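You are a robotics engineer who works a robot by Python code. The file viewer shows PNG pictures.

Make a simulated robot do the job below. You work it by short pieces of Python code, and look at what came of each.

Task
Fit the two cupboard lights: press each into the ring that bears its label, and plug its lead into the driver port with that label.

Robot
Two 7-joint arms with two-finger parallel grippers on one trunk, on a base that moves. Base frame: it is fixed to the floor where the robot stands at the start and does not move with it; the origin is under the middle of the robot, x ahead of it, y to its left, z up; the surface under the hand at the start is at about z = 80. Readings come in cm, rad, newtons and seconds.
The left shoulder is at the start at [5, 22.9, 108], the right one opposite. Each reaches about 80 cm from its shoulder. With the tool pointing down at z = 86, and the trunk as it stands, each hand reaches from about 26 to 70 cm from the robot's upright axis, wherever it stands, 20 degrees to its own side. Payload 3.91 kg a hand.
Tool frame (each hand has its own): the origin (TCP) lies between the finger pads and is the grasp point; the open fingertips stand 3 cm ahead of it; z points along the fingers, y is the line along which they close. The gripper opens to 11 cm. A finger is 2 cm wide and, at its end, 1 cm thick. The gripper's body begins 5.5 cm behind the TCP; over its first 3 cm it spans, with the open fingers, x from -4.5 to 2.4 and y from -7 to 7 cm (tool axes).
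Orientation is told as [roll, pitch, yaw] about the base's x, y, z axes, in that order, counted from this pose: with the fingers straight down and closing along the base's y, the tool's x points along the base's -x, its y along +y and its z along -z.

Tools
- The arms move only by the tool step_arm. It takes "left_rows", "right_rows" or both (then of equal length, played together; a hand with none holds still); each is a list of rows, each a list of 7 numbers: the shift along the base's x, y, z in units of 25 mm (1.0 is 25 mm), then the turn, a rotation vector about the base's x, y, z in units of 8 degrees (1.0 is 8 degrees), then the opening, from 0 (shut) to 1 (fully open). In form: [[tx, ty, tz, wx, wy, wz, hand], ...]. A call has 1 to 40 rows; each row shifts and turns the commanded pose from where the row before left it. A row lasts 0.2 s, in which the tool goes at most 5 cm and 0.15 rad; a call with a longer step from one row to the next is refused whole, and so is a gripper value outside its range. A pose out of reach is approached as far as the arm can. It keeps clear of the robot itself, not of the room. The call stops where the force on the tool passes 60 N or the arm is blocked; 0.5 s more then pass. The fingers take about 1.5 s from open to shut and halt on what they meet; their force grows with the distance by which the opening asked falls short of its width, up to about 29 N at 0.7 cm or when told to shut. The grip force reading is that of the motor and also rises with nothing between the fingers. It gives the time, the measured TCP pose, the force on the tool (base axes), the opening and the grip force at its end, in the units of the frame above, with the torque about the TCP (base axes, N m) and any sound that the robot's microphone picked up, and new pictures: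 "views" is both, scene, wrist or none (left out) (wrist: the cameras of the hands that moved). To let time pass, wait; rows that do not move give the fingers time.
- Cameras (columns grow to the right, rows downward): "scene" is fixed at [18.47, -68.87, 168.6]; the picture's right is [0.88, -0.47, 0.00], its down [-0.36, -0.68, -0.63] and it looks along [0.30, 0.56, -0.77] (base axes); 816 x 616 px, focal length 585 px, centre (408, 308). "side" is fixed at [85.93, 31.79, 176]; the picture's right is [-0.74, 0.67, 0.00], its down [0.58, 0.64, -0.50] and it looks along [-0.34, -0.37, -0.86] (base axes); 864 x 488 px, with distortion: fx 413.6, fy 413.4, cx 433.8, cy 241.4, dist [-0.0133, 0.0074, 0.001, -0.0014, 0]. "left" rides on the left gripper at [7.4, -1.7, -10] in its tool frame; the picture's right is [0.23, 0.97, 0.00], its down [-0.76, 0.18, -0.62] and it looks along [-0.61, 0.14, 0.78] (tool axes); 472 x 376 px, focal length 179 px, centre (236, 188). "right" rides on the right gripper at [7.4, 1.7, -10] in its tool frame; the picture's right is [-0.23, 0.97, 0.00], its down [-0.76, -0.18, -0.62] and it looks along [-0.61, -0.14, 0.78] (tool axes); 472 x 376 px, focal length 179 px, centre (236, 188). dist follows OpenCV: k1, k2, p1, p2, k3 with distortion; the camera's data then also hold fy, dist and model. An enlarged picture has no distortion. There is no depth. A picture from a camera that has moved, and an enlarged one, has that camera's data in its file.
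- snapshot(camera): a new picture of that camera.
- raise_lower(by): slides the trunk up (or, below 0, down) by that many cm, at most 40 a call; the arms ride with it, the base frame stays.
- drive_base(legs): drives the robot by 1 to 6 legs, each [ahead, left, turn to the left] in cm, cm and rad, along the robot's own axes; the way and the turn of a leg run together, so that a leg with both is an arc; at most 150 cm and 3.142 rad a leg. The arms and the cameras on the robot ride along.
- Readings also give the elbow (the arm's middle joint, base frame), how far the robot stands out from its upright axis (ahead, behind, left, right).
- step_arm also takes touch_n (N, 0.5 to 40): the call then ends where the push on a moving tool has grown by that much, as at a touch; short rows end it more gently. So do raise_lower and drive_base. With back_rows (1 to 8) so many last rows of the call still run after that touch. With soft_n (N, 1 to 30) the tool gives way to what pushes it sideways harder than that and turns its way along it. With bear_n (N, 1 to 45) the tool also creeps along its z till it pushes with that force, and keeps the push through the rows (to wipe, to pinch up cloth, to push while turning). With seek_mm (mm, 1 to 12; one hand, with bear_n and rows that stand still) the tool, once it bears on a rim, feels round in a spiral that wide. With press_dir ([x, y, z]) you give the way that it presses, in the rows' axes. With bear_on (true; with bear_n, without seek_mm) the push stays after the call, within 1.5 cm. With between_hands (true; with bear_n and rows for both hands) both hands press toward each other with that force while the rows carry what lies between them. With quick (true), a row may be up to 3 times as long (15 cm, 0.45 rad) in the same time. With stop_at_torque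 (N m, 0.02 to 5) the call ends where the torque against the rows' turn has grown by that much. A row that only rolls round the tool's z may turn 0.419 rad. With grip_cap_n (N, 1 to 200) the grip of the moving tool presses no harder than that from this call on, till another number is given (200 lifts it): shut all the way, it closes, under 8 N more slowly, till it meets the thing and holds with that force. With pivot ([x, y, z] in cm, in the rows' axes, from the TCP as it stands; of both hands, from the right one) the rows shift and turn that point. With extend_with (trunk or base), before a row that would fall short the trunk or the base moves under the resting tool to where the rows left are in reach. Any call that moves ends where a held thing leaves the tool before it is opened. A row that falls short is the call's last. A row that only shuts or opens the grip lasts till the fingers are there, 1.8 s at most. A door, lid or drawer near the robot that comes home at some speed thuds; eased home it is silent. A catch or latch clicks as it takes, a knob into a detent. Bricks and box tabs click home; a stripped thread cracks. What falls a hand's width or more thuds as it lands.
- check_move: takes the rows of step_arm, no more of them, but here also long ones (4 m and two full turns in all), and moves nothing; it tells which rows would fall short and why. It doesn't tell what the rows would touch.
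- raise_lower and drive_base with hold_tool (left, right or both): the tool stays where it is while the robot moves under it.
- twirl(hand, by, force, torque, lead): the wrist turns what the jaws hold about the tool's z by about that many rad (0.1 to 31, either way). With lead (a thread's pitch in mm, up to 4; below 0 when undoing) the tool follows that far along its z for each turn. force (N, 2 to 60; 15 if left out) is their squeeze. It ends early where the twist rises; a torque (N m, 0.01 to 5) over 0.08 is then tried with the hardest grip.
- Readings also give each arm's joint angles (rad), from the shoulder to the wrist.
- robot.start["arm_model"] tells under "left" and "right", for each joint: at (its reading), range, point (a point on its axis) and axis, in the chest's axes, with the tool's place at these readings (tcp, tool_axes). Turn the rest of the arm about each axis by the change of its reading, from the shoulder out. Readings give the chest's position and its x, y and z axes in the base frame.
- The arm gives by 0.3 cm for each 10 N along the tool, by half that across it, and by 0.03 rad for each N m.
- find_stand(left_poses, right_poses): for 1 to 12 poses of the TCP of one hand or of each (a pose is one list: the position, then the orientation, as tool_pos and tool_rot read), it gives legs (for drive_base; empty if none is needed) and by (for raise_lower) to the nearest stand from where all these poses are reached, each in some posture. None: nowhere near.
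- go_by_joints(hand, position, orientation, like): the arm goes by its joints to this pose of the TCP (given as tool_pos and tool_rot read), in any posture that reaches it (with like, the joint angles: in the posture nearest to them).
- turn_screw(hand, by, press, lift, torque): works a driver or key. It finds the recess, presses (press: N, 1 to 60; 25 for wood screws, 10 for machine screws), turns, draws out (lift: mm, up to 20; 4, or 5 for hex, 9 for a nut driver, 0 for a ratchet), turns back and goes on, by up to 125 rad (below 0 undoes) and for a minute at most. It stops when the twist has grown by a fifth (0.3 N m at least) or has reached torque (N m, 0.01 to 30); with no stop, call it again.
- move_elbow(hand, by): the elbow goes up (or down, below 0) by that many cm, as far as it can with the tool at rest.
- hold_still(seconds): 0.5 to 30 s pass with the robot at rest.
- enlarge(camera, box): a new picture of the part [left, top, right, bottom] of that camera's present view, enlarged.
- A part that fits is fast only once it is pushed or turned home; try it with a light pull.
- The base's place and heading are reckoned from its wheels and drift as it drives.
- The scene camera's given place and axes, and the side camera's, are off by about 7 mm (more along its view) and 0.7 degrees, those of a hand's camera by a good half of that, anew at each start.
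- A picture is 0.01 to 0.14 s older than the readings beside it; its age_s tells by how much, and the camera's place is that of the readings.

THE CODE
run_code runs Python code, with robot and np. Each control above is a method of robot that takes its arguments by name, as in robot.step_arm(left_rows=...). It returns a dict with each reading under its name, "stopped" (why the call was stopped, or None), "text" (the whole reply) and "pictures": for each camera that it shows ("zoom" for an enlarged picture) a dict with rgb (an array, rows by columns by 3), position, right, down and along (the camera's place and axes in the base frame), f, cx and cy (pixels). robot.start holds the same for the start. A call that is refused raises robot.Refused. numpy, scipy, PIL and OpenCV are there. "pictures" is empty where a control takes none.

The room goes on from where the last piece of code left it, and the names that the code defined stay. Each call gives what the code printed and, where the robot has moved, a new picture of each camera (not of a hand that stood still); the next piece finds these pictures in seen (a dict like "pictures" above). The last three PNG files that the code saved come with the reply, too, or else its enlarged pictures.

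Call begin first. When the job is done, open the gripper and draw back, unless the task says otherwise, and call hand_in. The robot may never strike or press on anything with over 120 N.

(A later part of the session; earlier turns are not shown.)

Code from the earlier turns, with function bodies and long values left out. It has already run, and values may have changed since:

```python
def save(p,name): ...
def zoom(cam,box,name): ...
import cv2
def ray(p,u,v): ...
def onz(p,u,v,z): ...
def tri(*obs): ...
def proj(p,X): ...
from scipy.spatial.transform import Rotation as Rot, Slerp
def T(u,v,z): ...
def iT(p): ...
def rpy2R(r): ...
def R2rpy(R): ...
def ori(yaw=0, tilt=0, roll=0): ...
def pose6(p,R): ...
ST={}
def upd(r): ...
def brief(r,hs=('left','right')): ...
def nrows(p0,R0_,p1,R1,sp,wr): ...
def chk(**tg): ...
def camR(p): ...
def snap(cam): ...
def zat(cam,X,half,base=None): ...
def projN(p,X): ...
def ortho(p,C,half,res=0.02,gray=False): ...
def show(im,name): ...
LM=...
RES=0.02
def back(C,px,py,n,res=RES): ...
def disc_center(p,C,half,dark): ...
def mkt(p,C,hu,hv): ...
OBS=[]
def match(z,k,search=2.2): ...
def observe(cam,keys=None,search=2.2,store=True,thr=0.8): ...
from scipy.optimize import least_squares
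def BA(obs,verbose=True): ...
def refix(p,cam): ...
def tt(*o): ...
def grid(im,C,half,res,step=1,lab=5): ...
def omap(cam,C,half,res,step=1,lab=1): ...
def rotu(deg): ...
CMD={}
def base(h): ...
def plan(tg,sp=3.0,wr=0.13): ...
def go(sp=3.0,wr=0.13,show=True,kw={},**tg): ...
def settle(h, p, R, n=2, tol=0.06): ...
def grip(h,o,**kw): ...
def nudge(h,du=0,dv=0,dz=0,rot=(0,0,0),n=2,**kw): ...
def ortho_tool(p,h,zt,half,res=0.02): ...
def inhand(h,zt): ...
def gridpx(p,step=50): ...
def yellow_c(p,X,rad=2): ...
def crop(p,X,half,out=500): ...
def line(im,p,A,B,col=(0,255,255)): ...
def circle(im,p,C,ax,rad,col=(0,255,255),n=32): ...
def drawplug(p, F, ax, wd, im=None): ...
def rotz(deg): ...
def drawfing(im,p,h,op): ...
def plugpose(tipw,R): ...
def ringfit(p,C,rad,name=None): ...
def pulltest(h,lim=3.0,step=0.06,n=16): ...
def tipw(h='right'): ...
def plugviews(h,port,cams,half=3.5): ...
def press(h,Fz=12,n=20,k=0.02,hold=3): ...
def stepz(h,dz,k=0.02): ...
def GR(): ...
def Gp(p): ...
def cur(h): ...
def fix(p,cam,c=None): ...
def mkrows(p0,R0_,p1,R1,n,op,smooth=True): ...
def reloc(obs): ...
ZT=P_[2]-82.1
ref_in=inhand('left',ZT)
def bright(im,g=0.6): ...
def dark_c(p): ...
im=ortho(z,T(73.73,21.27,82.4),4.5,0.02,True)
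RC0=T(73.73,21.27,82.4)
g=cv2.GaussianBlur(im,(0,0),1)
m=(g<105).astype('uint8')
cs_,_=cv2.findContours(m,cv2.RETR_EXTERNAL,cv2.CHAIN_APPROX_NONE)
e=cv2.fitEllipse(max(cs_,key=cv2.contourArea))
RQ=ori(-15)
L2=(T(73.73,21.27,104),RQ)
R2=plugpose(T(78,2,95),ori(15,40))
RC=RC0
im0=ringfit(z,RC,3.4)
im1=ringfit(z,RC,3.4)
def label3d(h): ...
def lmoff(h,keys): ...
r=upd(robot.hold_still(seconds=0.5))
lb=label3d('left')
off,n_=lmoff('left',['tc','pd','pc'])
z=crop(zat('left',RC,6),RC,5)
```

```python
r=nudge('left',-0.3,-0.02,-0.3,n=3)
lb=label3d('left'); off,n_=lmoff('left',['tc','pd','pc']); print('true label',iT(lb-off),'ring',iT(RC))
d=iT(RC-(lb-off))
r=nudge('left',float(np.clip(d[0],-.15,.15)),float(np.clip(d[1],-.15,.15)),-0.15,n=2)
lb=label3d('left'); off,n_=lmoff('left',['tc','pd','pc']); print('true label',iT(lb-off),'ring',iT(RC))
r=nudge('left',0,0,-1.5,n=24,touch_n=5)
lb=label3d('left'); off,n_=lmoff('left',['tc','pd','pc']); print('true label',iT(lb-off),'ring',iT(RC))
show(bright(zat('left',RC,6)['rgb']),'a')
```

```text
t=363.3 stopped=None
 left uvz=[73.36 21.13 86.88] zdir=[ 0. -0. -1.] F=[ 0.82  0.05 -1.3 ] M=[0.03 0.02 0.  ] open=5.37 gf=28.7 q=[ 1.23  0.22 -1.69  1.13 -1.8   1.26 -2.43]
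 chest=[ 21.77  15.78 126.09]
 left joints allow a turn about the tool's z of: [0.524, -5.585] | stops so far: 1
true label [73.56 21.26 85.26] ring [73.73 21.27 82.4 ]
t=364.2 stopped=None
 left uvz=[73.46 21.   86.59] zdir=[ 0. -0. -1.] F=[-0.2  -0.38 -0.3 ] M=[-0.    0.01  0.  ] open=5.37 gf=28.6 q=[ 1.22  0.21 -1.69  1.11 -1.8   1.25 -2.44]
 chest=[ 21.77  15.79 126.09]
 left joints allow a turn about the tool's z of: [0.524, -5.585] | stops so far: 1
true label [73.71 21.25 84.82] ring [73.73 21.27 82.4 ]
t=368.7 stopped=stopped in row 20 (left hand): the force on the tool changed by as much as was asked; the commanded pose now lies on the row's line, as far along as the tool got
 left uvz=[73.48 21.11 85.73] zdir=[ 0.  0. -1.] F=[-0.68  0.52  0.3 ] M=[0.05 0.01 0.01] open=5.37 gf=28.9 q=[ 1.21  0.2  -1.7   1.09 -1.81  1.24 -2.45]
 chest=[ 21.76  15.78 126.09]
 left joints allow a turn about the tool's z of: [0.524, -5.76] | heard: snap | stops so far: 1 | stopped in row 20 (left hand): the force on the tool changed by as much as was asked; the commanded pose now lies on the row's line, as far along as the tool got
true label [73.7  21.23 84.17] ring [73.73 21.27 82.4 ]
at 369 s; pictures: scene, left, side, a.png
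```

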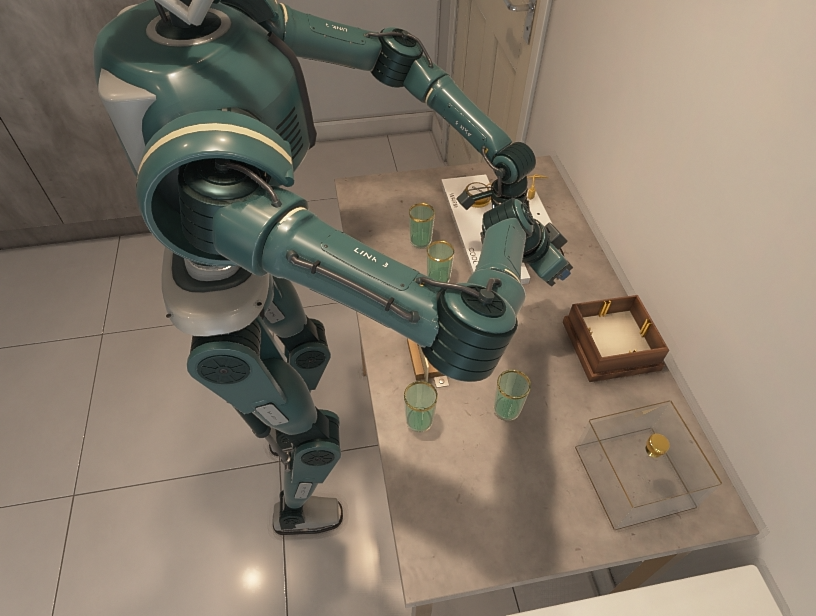

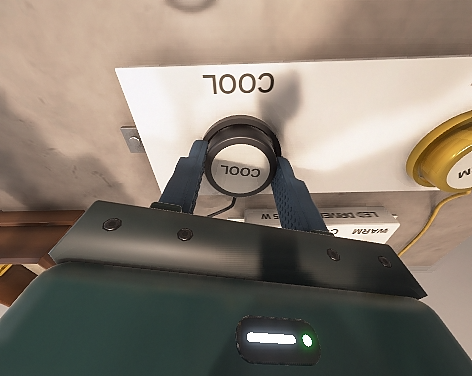

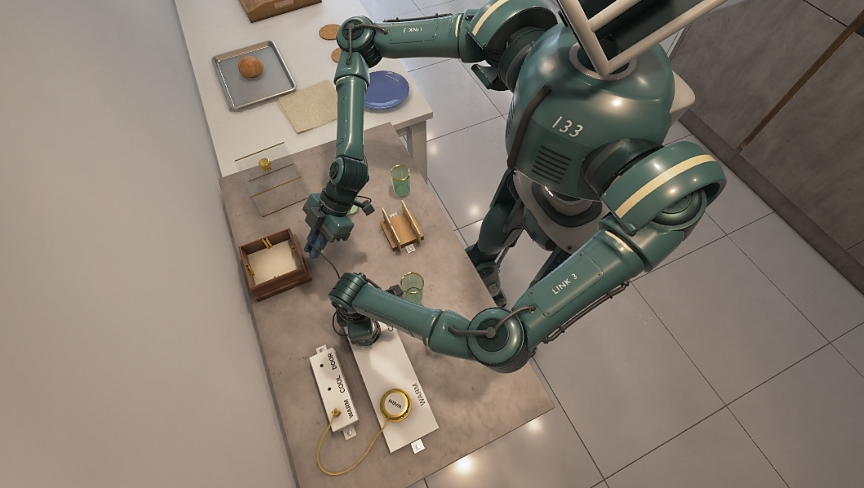

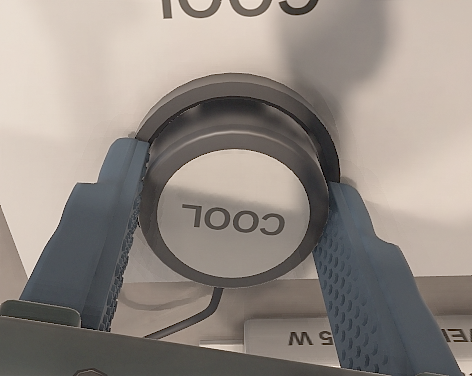

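```python
r=press('left',15,12,hold=2)
print('pull')
for i in range(18):
    r=stepz('left',0.08 if ST['left_force'][2]>3 else 0.05)
    if r['left_force'][2]<-2.8: break
lb=label3d('left'); off,n_=lmoff('left',['tc','pd','pc']); print('true label',iT(lb-off),'ring',iT(RC))
show(bright(zat('right',T(76,16,92),12)['rgb']),'a')
```

```text
0 [73.48 21.11 85.73] [-0.07 -0.44  2.  ] [ 0.11 -0.01 -0.02] []
1 [73.48 21.11 85.73] [-0.67 -0.21  4.9 ] [ 0.17  0.01 -0.02] []
2 [73.48 21.11 85.73] [-1.53  0.89  8.9 ] [ 0.13 -0.02 -0.02] []
3 [73.48 21.11 85.73] [-1.69  1.05  8.3 ] [0.17 0.03 0.  ] []
4 [73.48 21.11 85.73] [-1.97  0.96  8.1 ] [0.1  0.04 0.  ] []
5 [73.47 21.11 85.73] [-0.93  0.65 10.1 ] [ 0.15  0.03 -0.02] []
6 [73.47 21.11 85.73] [-1.26  0.03 13.7 ] [ 0.2   0.02 -0.01] []
7 [73.47 21.11 85.73] [-1.68  0.   14.2 ] [ 0.14  0.01 -0.02] []
pull
[73.47 21.11 85.73] [-0.44  0.07 12.6 ] []
[73.47 21.12 85.73] [-1.82 -0.56 13.8 ] []
[73.46 21.12 85.73] [1.98 1.03 9.4 ] []
[73.47 21.12 85.73] [0.18 1.1  7.5 ] []
[73.47 21.12 85.73] [ 0.69 -1.88  5.1 ] []
[73.47 21.11 85.73] [ 0.94 -0.34  5.9 ] []
[73.47 21.11 85.73] [0.  0.  3.5] []
[73.47 21.11 85.73] [ 2.13 -1.12  3.  ] []
[73.47 21.11 85.73] [ 1.91 -0.77  2.6 ] []
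[73.47 21.11 85.73] [ 2.79 -1.23  2.5 ] []
[73.47 21.11 85.73] [ 0.13 -1.43 -2.2 ] []
[73.48 21.11 85.73] [ 0.58 -1.18 -2.1 ] []
[73.48 21.11 85.73] [-0.01 -0.63 -3.4 ] []
true label [73.72 21.22 84.16] ring [73.73 21.27 82.4 ]
at 388 s; pictures: scene, side, a.png
```

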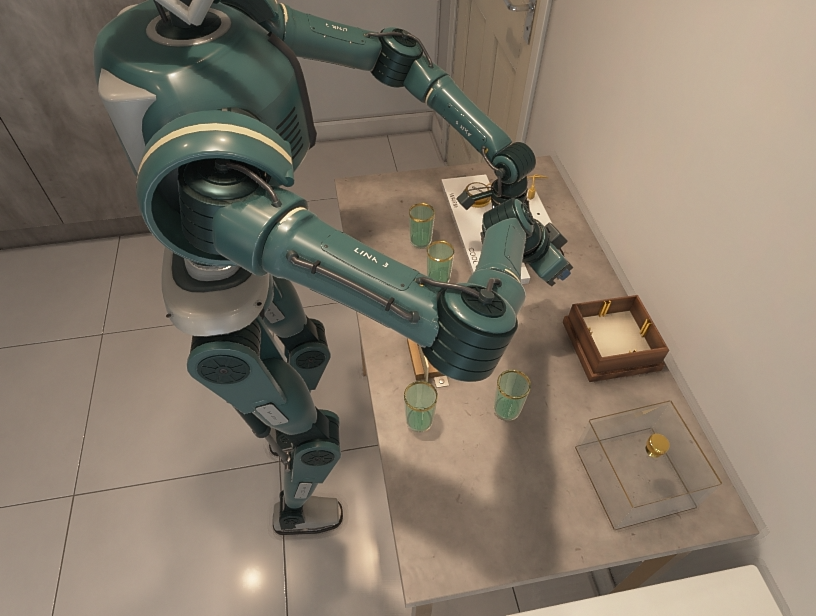

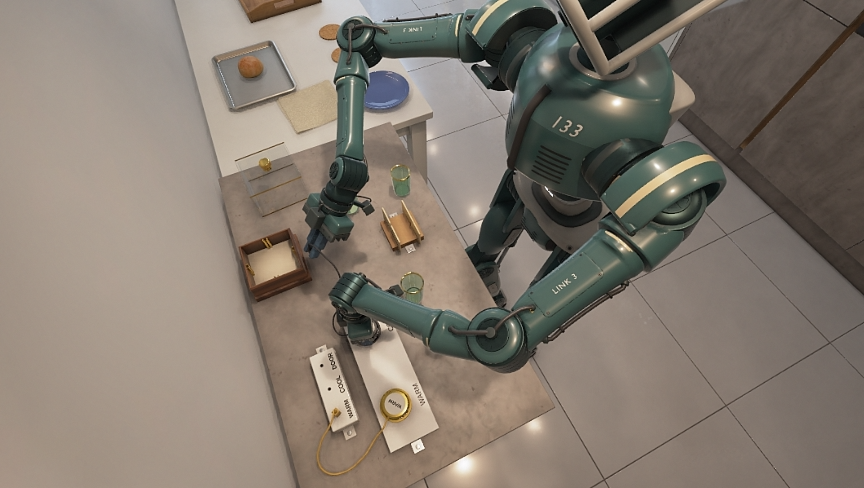

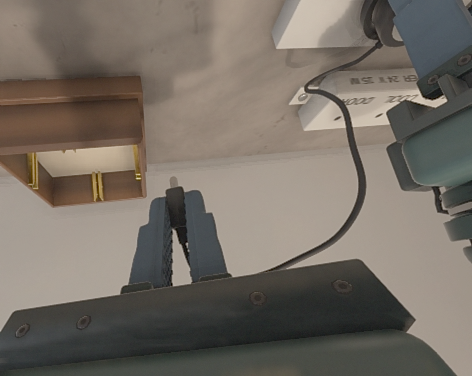

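```python
r=nudge('left',0,0,-0.25)
grip('left',0.66); CMD.clear()
r=go(left=(T(73.2,21.6,97),RQ),sp=1.5)
r=go(left=(T(62,50,104),ori(0)))
r=upd(robot.raise_lower(by=-13,hold_tool='both')); brief(r); CMD.clear()
PC=LM['pc']; RI=ori(24,40)
WP=[plugpose(T(82,14,92),ori(20,40)),plugpose(PC+T(-1,-3,7),RI),plugpose(PC+T(0,0,3),RI),plugpose(PC+T(0,0,-1),RI)]
chk(right=WP)
show(zat('side',T(80,20,85),16)['rgb'],'a'); show(zat('scene',T(80,20,85),16)['rgb'],'b')
```

```text
t=388.2 stopped=None
 left uvz=[73.48 21.11 85.73] zdir=[ 0.  0. -1.] F=[-4.47  0.92  3.1 ] M=[ 0.12  0.04 -0.03] open=5.37 gf=28.7 q=[ 1.21  0.2  -1.7   1.09 -1.81  1.24 -2.45]
 chest=[ 21.82  15.68 126.13]
 left joints allow a turn about the tool's z of: [0.524, -5.76] | stops so far: 1
t=389.6 stopped=None
 left uvz=[73.48 21.11 85.74] zdir=[ 0.  0. -1.] F=[ 0.04 -1.14 -0.3 ] M=[ 0.03 -0.    0.  ] open=7.26 gf=0.2 q=[ 1.21  0.2  -1.7   1.09 -1.81  1.24 -2.45]
 chest=[ 21.86  15.67 126.12]
 left joints allow a turn about the tool's z of: [0.524, -5.76] | stops so far: 1
t=392.4 stopped=None
 left uvz=[73.25 21.57 96.9 ] zdir=[-0.   -0.01 -1.  ] F=[-0.61 -0.4   0.1 ] M=[-0.    0.01  0.  ] open=7.26 gf=0.0 q=[ 1.39  0.3  -1.62  1.33 -1.71  1.42 -2.37]
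 chest=[ 21.86  15.67 126.12]
 left joints allow a turn about the tool's z of: [0.524, -5.411] | stops so far: 1
t=396.1 stopped=None
 left uvz=[ 61.96  49.88 103.97] zdir=[ 0.   -0.01 -1.  ] F=[ 0.58  0.49 -0.3 ] M=[-0.06 -0.01 -0.02] open=7.26 gf=0.1 q=[ 1.45  1.27 -1.53  1.97 -1.64  1.5  -2.44]
 chest=[ 21.84  15.69 126.12]
 left joints allow a turn about the tool's z of: [0.524, -5.411] | stops so far: 1
t=398.7 stopped=None
 left uvz=[ 62.    49.91 104.02] zdir=[ 0.   -0.01 -1.  ] F=[-0.21  0.35 -0.2 ] M=[-0.01  0.01  0.  ] open=7.26 gf=0.0 q=[ 1.71  1.24 -1.42  1.93 -1.43  1.81 -2.44]
 right uvz=[76.58  2.62 96.41] zdir=[ 0.62  0.17 -0.77] F=[ 0.06 -0.19 -0.2 ] M=[ 0.03  0.02 -0.01] open=1.10 gf=28.3 q=[ 1.61  0.76 -1.7   1.92 -2.19  1.07 -2.06]
 chest=[ 21.91  15.74 113.34]
 stops so far: 1
every row is in reach
at 399 s; pictures: scene, left, side, a.png, b.png
```

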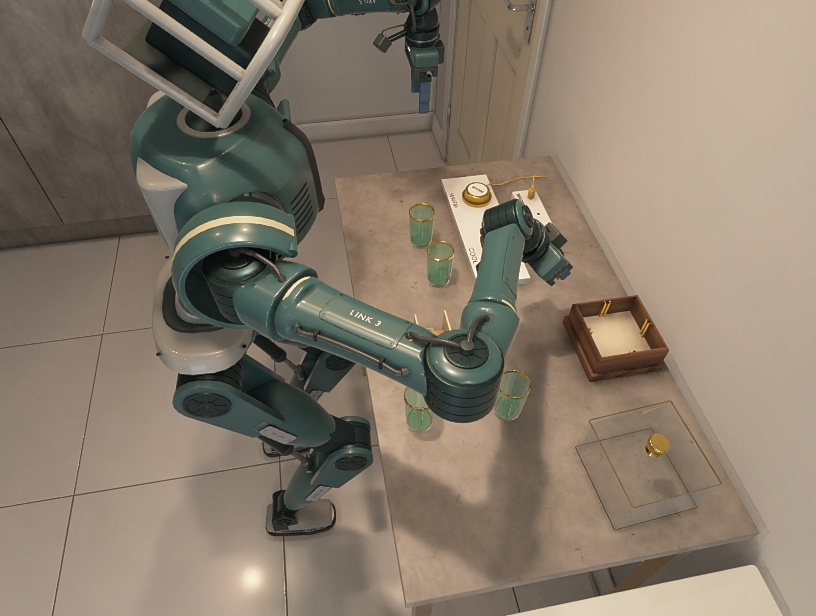

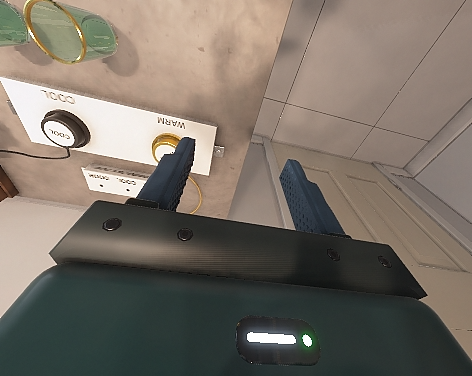

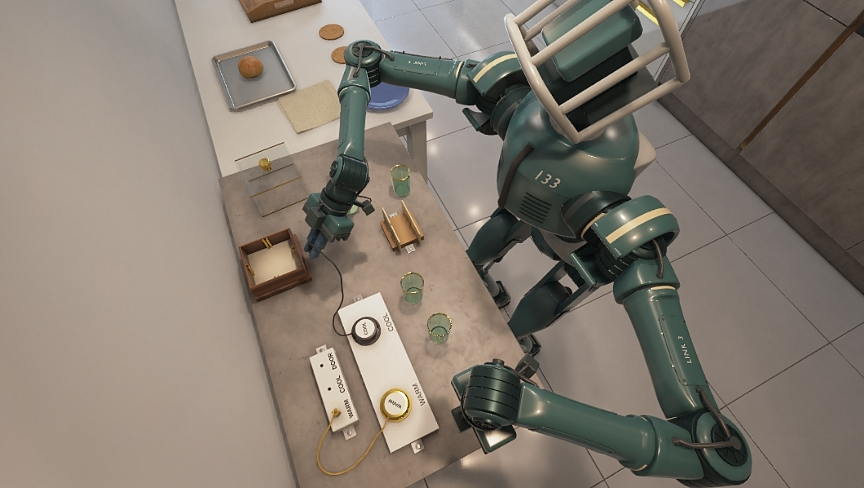

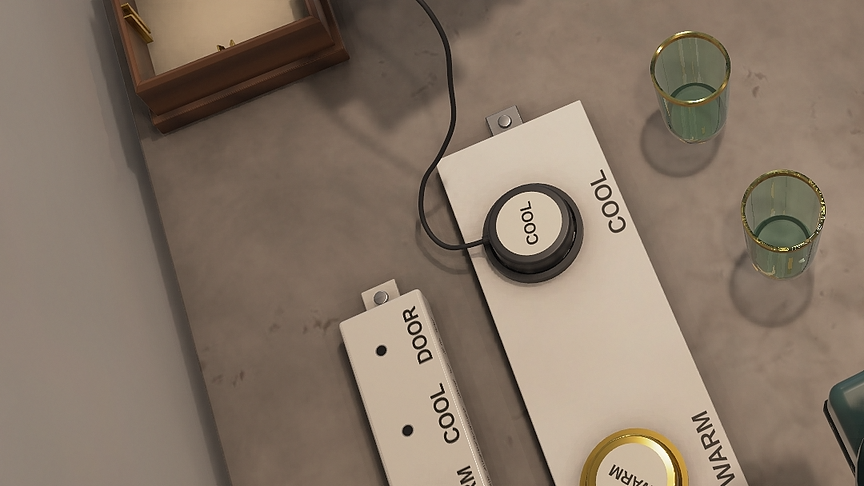

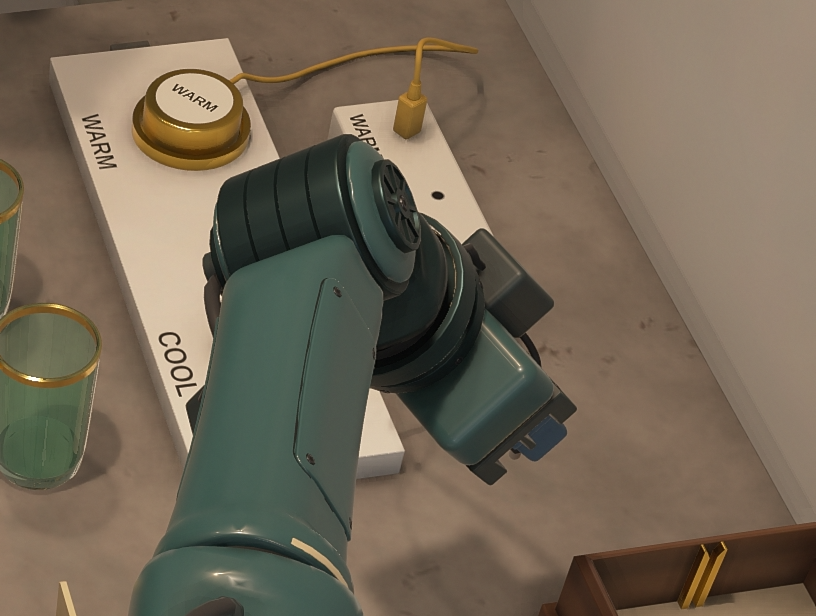

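```python
r=go(right=plugpose(T(84,13,96),ori(18,40)),sp=1.2)
a1=zat('side',T(82,22,88),16)['rgb']
r=go(right=plugpose(T(85,27,96),ori(22,40)),sp=1.2)
show(a1,'a'); show(zat('side',T(82,24,88),16)['rgb'],'b'); show(zat('scene',T(82,24,88),14)['rgb'],'c')
```

```text
t=402.4 stopped=None
 right uvz=[ 82.65  12.54 100.17] zdir=[ 0.62  0.2  -0.76] F=[ 0.02 -1.77 -0.6 ] M=[ 0.   -0.04  0.03] open=1.10 gf=28.5 q=[ 1.65  0.41 -1.64  1.54 -2.06  1.08 -2.18]
 chest=[ 21.91  15.74 113.34]
 right joints allow a turn about the tool's z of: [5.76, -0.873] | stops so far: 1
t=406.5 stopped=None
 right uvz=[ 83.68  26.44 100.21] zdir=[ 0.6   0.24 -0.77] F=[0.07 0.44 0.4 ] M=[-0.    0.01  0.  ] open=1.10 gf=28.8 q=[ 1.64 -0.02 -1.62  1.12 -2.02  1.07 -2.24]
 chest=[ 21.91  15.74 113.34]
 right joints allow a turn about the tool's z of: [5.585, -0.698] | stops so far: 1
at 407 s; pictures: scene, right, side, a.png, b.png, c.png
```

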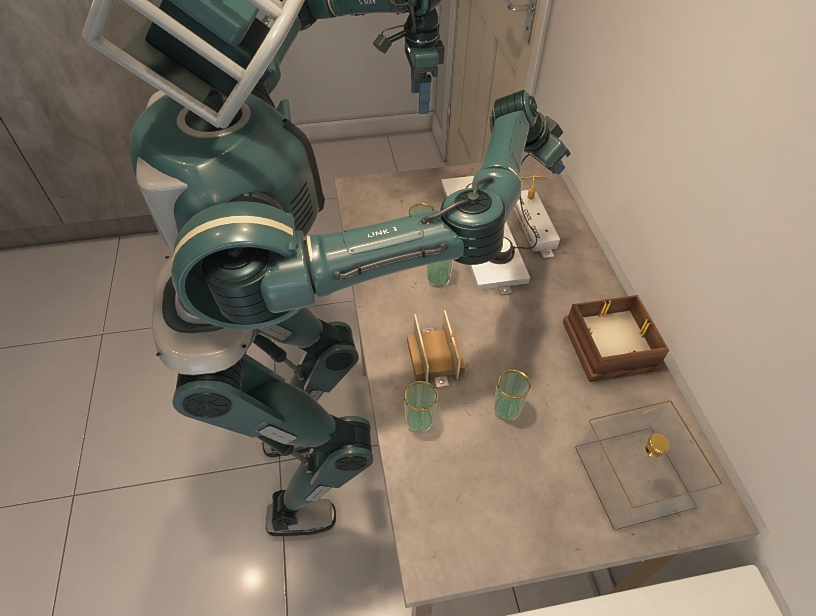

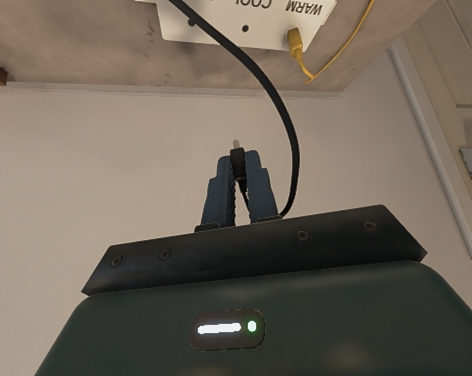

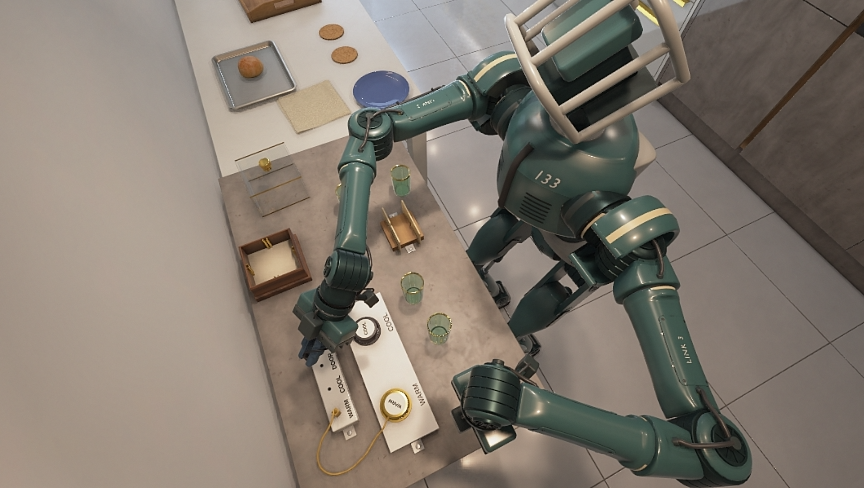

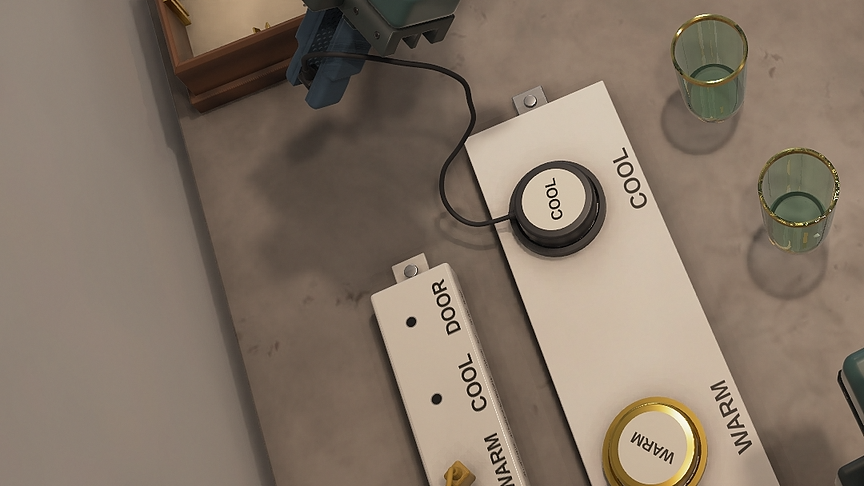

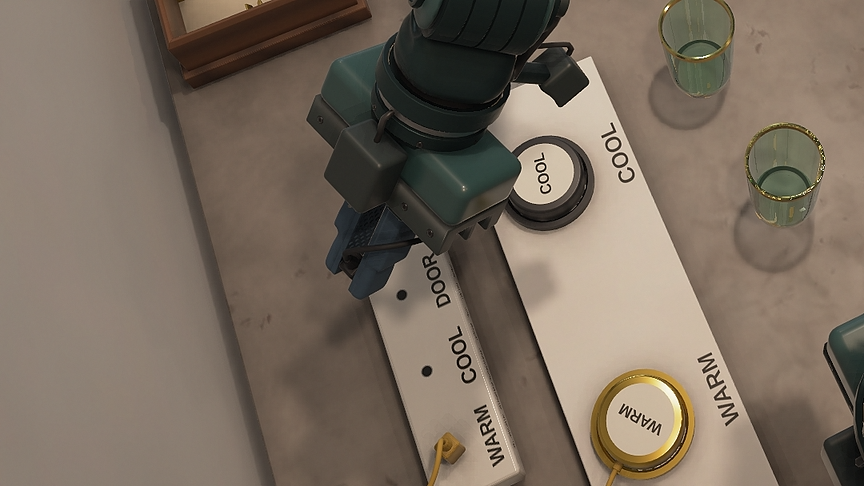

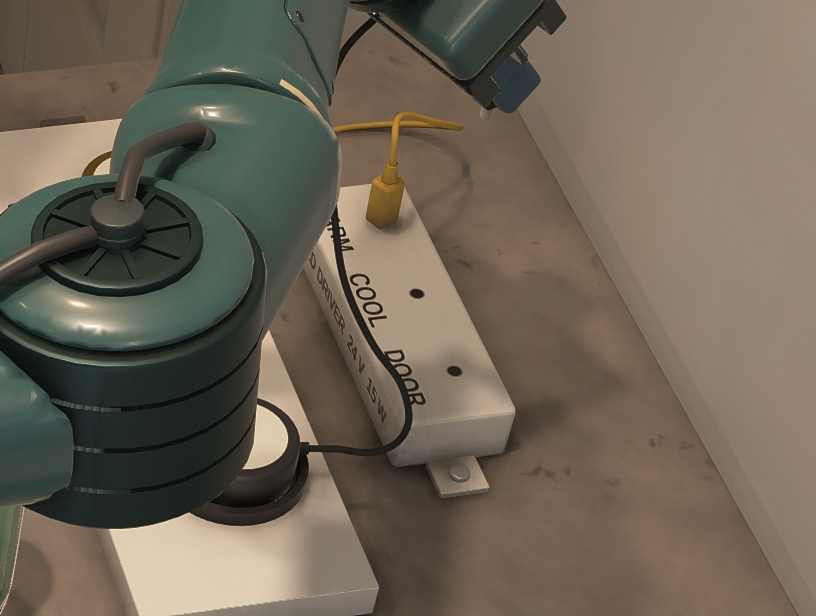

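```python
r=go(right=plugpose(PC+T(0,0,7),RI),sp=1.0)
a1=zat('side',T(82,28,86),12)['rgb']
r=go(right=plugpose(PC+T(0,0,3),RI),sp=0.8)
show(a1,'a'); show(zat('side',T(82,28,86),12)['rgb'],'b'); show(zat('left',T(80,30,86),12)['rgb'],'c')
```

```text
t=409.0 stopped=None
 right uvz=[84.03 29.67 94.06] zdir=[ 0.59  0.26 -0.77] F=[ 0.09 -0.29 -0.6 ] M=[-0.    0.01  0.03] open=1.10 gf=28.9 q=[ 1.53 -0.14 -1.68  0.95 -2.06  0.95 -2.28]
 chest=[ 21.9   15.75 113.34]
 right joints allow a turn about the tool's z of: [5.585, -0.698] | stops so far: 1
t=410.9 stopped=None
 right uvz=[84.27 29.66 90.15] zdir=[ 0.59  0.26 -0.77] F=[-0.79 -0.14 -0.4 ] M=[-0.01 -0.01 -0.03] open=1.10 gf=29.1 q=[ 1.46 -0.16 -1.72  0.9  -2.1   0.89 -2.26]
 chest=[ 21.91  15.74 113.34]
 right joints allow a turn about the tool's z of: [5.585, -0.698] | stops so far: 1
at 411 s; pictures: scene, right, side, a.png, b.png, c.png
```

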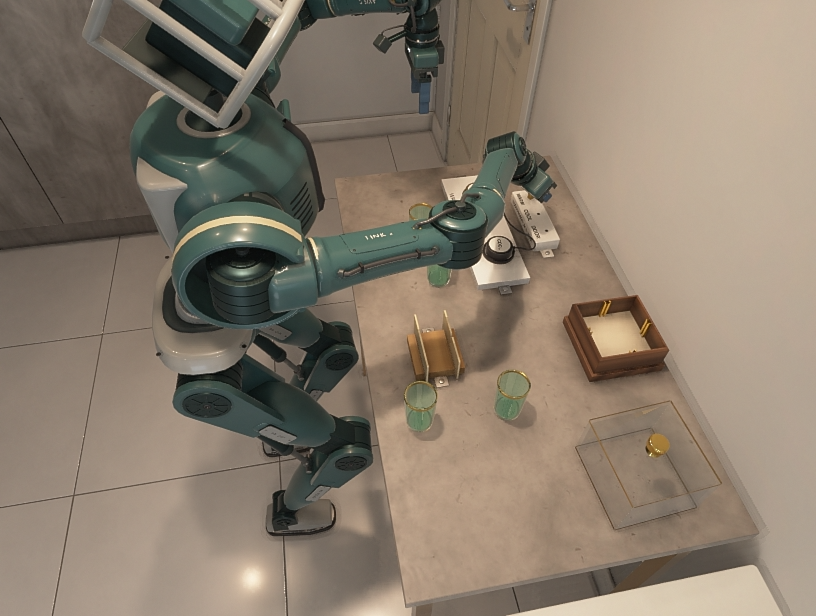

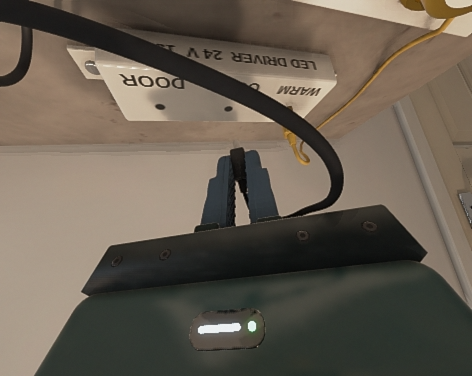

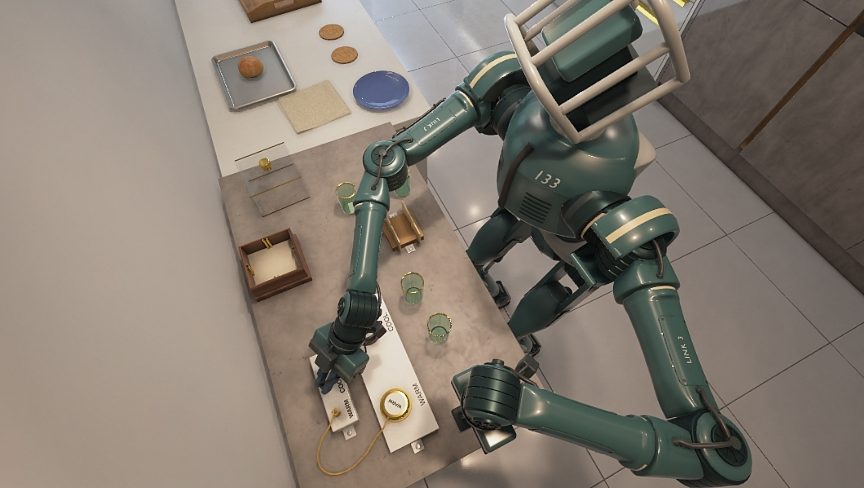

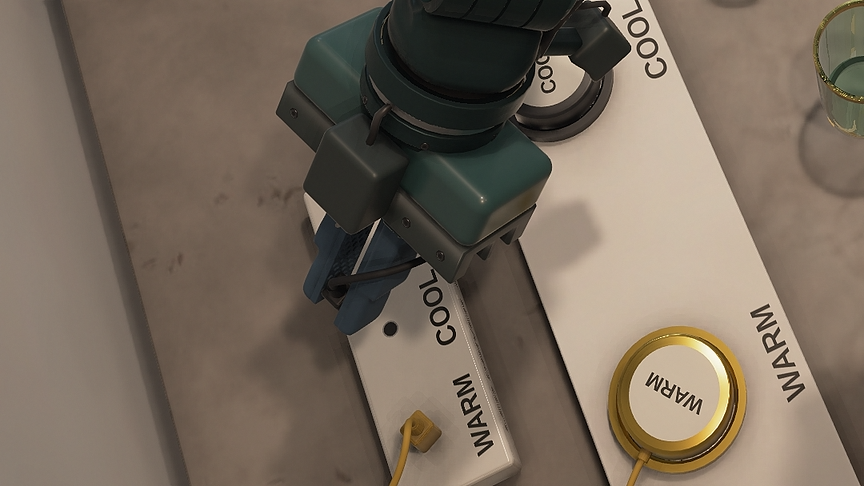

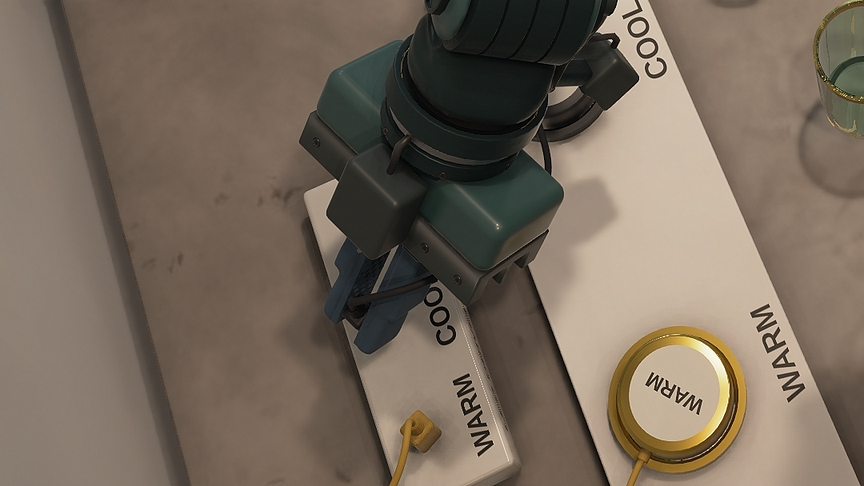

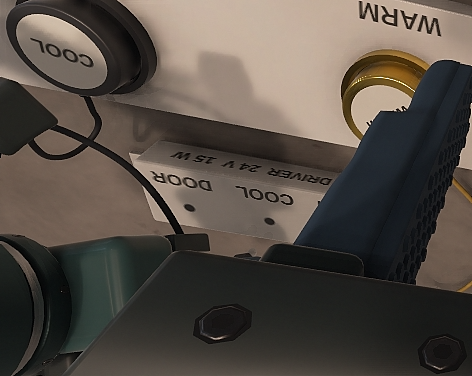

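```python
r=go(right=plugpose(PC+T(0,0,0.55),RI),sp=0.6)
r=upd(robot.hold_still(seconds=0.5)); brief(r,['right'])
cs,im=plugviews('right',PC,['right','scene'],2.0); show(bright(im,0.8),'b')
print(iT(tipw()[0]),iT(tipw()[1]),iT(PC))
```

```text
t=412.7 stopped=None
 right uvz=[84.3  29.71 87.74] zdir=[ 0.59  0.26 -0.77] F=[-0.21 -1.01  0.  ] M=[-0.02 -0.01  0.02] open=1.10 gf=29.0 q=[ 1.42 -0.18 -1.74  0.85 -2.12  0.85 -2.26]
 chest=[ 21.91  15.74 113.34]
 right joints allow a turn about the tool's z of: [5.585, -0.873] | stops so far: 1
t=413.2 stopped=None
 right uvz=[84.29 29.72 87.74] zdir=[ 0.59  0.26 -0.77] F=[ 0.17 -0.89  1.1 ] M=[ 0.   -0.04  0.  ] open=1.10 gf=29.1 q=[ 1.42 -0.18 -1.74  0.85 -2.12  0.85 -2.26]
 chest=[ 21.91  15.74 113.34]
 stops so far: 1
[85.58 30.28 83.5 ] [-0.01 -0.   -1.  ] [85.53 30.17 82.85]
at 413 s; pictures: scene, right, side, b.png
```

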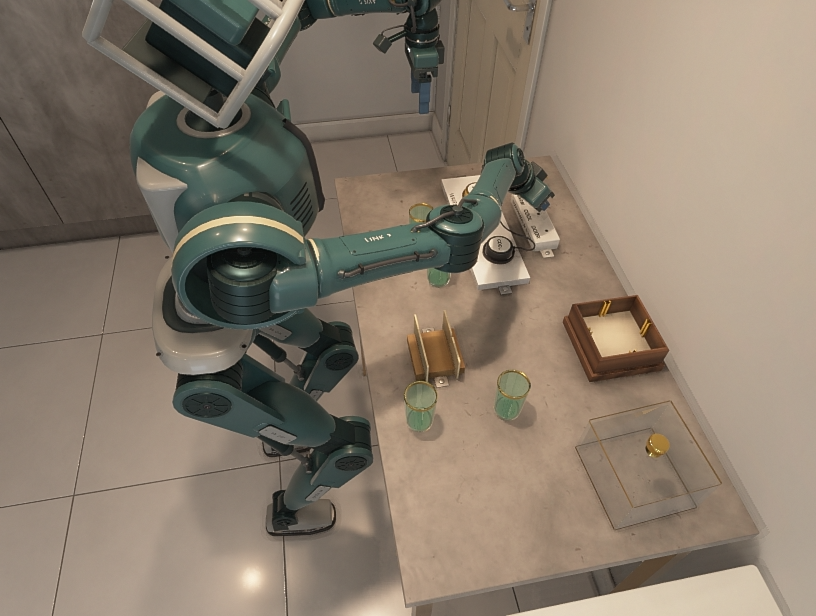

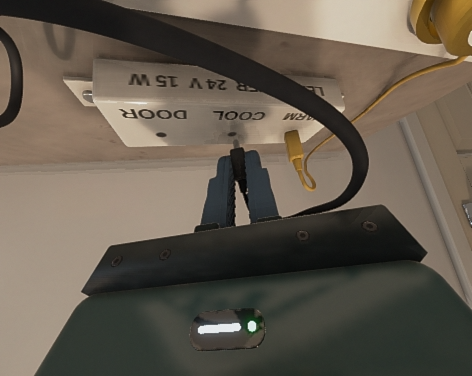

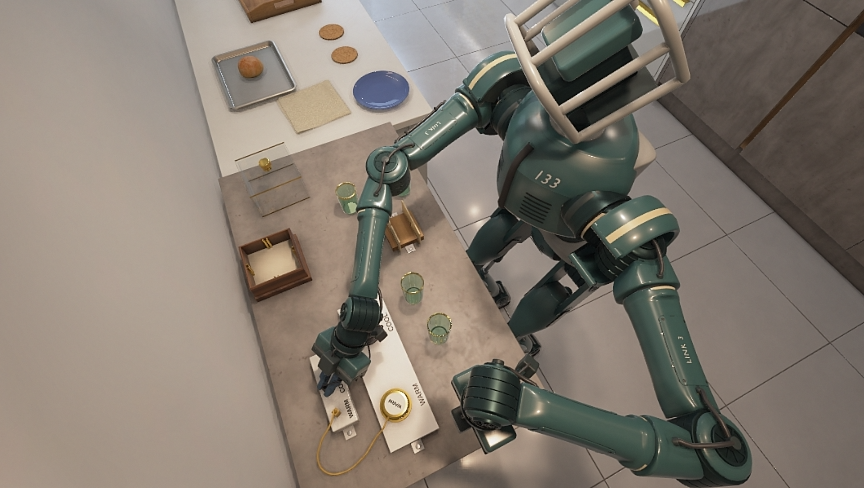

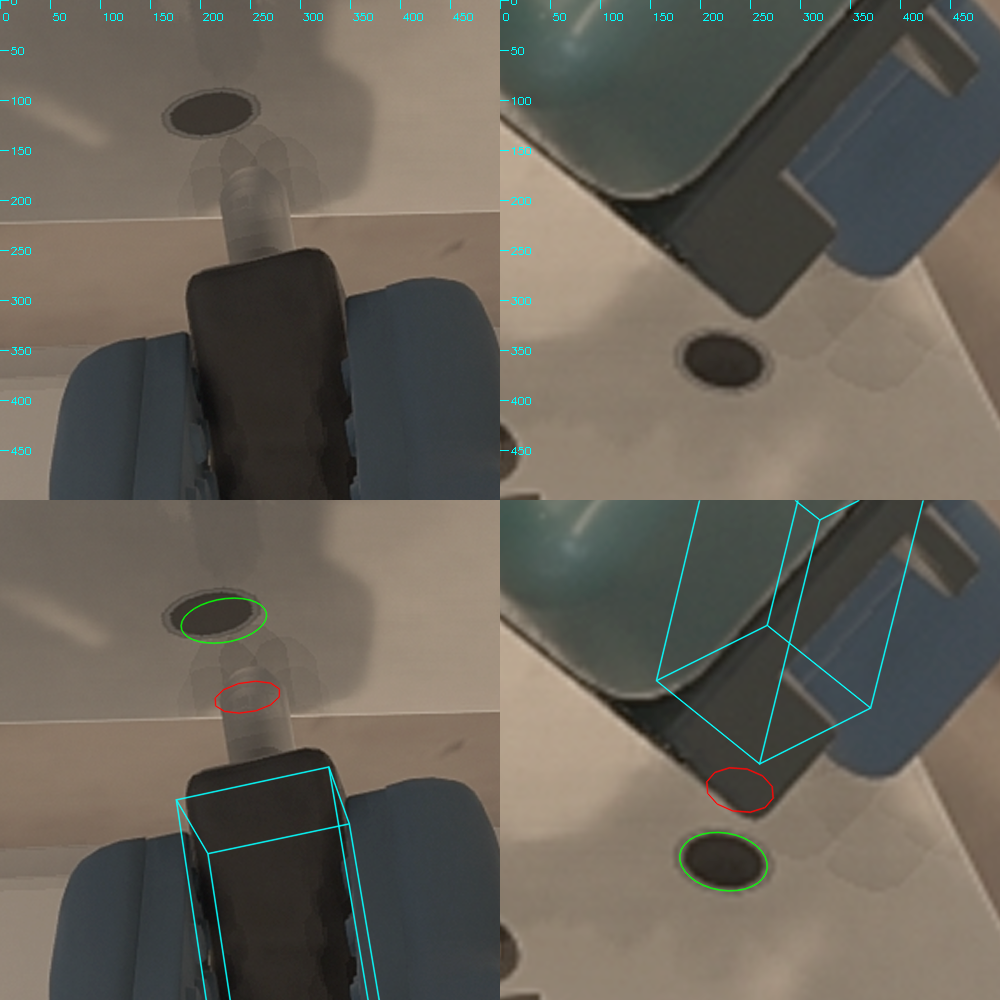

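```python
fw=np.array([np.cos(np.radians(24)),np.sin(np.radians(24))]); lf=np.array([-fw[1],fw[0]])
d=-0.25*lf-0.3*fw
r=nudge('right',d[0],d[1],-0.1,n=3)
cs,im=plugviews('right',PC,['right','scene'],2.0); a1=im[:500]
r=nudge('right',0,0,-1.2,n=24,touch_n=2.5)
cs,im=plugviews('right',PC,['right','scene'],2.0); show(bright(np.concatenate([a1,im[:500]],0),0.8),'b')
print(iT(tipw()[0]),iT(tipw()[1]),iT(PC))
```

```text
t=414.1 stopped=None
 right uvz=[84.09 29.22 87.54] zdir=[ 0.59  0.26 -0.77] F=[-0.36 -0.53 -0.1 ] M=[0.03 0.01 0.02] open=1.10 gf=29.6 q=[ 1.42 -0.15 -1.75  0.89 -2.13  0.85 -2.24]
 chest=[ 21.91  15.74 113.34]
 right joints allow a turn about the tool's z of: [5.585, -0.873] | stops so far: 1
t=416.7 stopped=stopped in row 10 (right hand): the force on the tool changed by as much as was asked; the commanded pose now lies on the row's line, as far along as the tool got
 right uvz=[84.07 29.41 87.11] zdir=[ 0.59  0.26 -0.77] F=[ 0.81  2.13 -0.2 ] M=[ 0.03 -0.01  0.02] open=1.10 gf=28.8 q=[ 1.41 -0.16 -1.75  0.88 -2.14  0.84 -2.24]
 chest=[ 21.9   15.75 113.33]
 right joints allow a turn about the tool's z of: [5.585, -0.873] | stops so far: 1 | stopped in row 10 (right hand): the force on the tool changed by as much as was asked; the commanded pose now lies on the row's line, as far along as the tool got
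[85.37 30.   82.88] [-0.  0. -1.] [85.53 30.17 82.85]
at 417 s; pictures: scene, right, side, b.png
```

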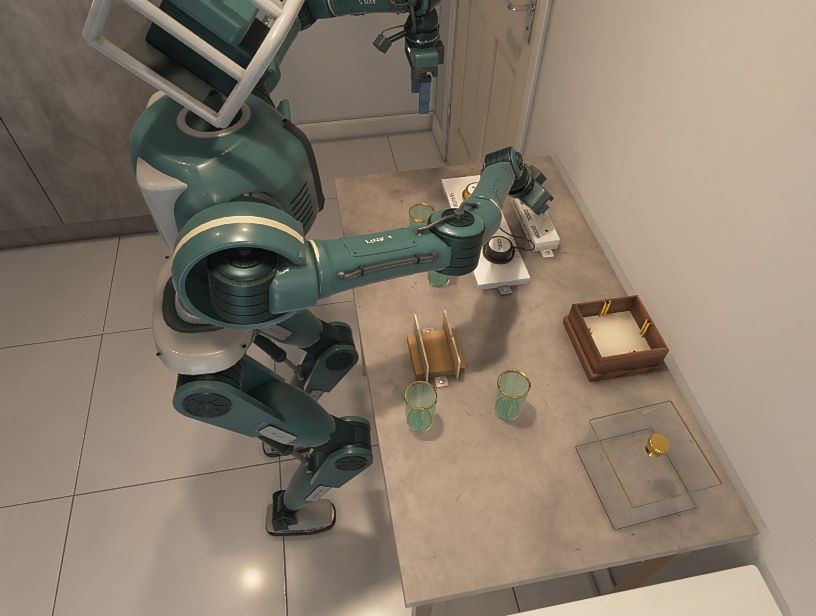

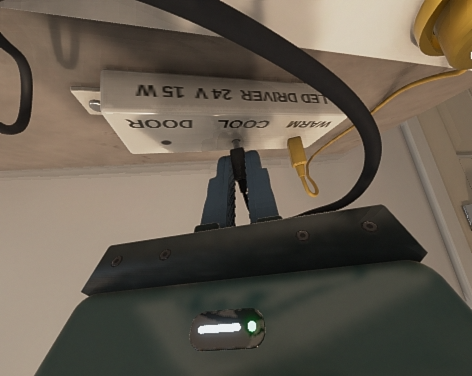

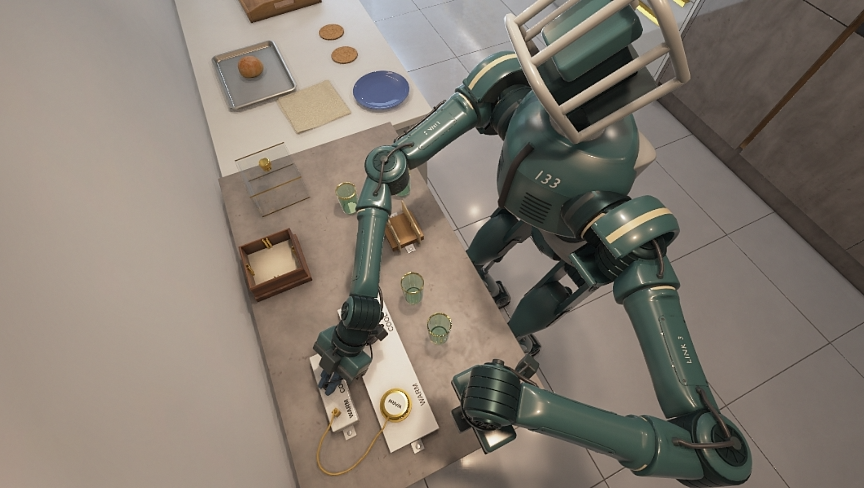

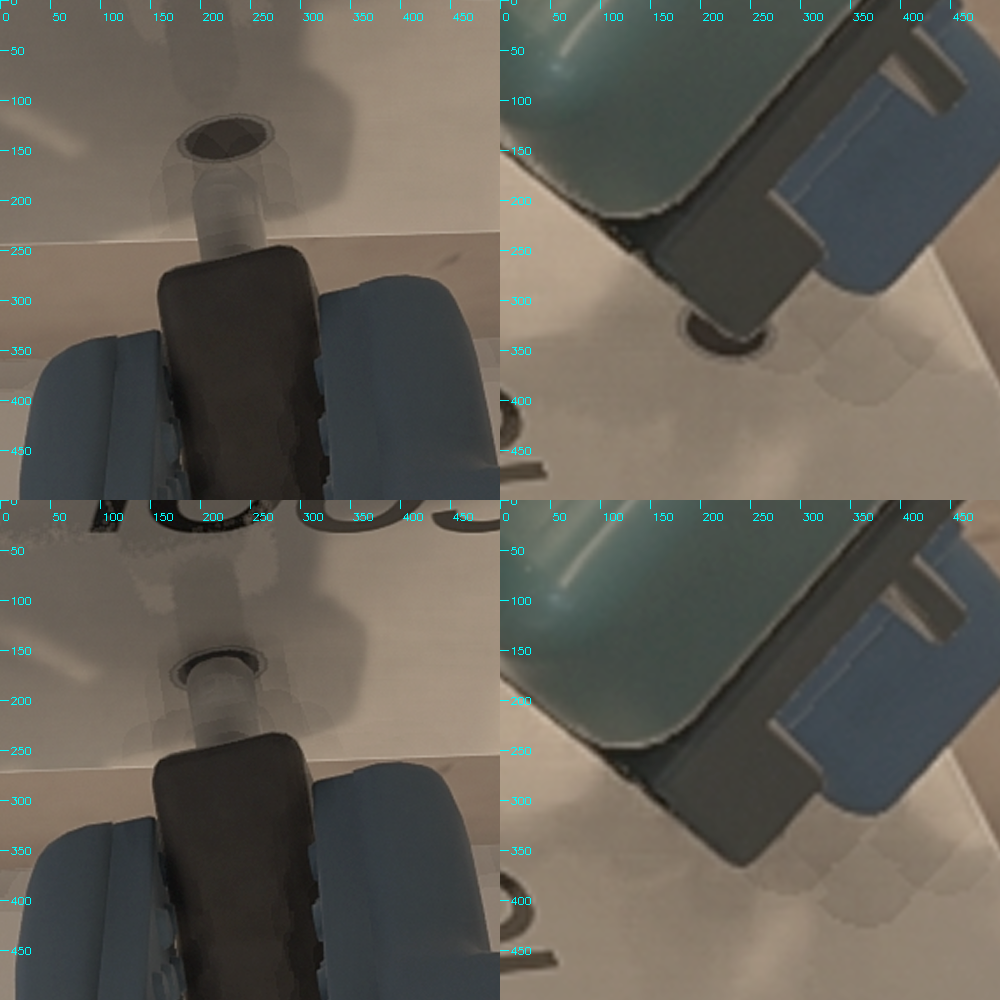

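```python
for i in range(30):
    r=stepz('right',-0.1)
    if r['right_force'][2]>14 or r['stopped']: break
cs,im=plugviews('right',PC,['right'],2.0); show(bright(im[:500],0.8),'b')
```

```text
[84.06 29.42 87.11] [0.43 0.65 0.3 ] []
[84.06 29.42 87.07] [0.01 0.32 1.9 ] []
[84.11 29.35 86.9 ] [-0.24  0.45  3.8 ] []
[84.09 29.37 86.85] [ 1.14 -1.32  4.6 ] []
[84.1  29.36 86.85] [0.67 0.21 4.7 ] []
[84.14 29.35 86.82] [0.42 0.34 6.  ] []
[84.14 29.35 86.82] [0.29 0.4  5.7 ] []
[84.14 29.35 86.78] [ 0.35 -1.15  7.4 ] []
[84.21 29.48 86.82] [-0.61 -0.4   9.1 ] []
[84.22 29.48 86.79] [-2.54 -0.58 10.3 ] []
[84.05 29.4  86.66] [-1.26  0.34 10.5 ] []
[83.98 29.34 86.38] [ 0.15 -0.48  7.6 ] ['heard: snap']
[84.09 29.36 86.29] [-2.03 -1.57  7.5 ] []
[84.08 29.34 86.24] [-0.15  0.16  6.9 ] []
[84.08 29.34 86.24] [1.62 0.5  8.3 ] []
[84.08 29.28 86.23] [-0.4   0.61 11.9 ] []
[84.08 29.28 86.23] [-1.16  0.37 12.  ] []
[84.07 29.28 86.22] [-0.2  -0.38 15.  ] []
at 433 s; pictures: scene, right, side, b.png
```

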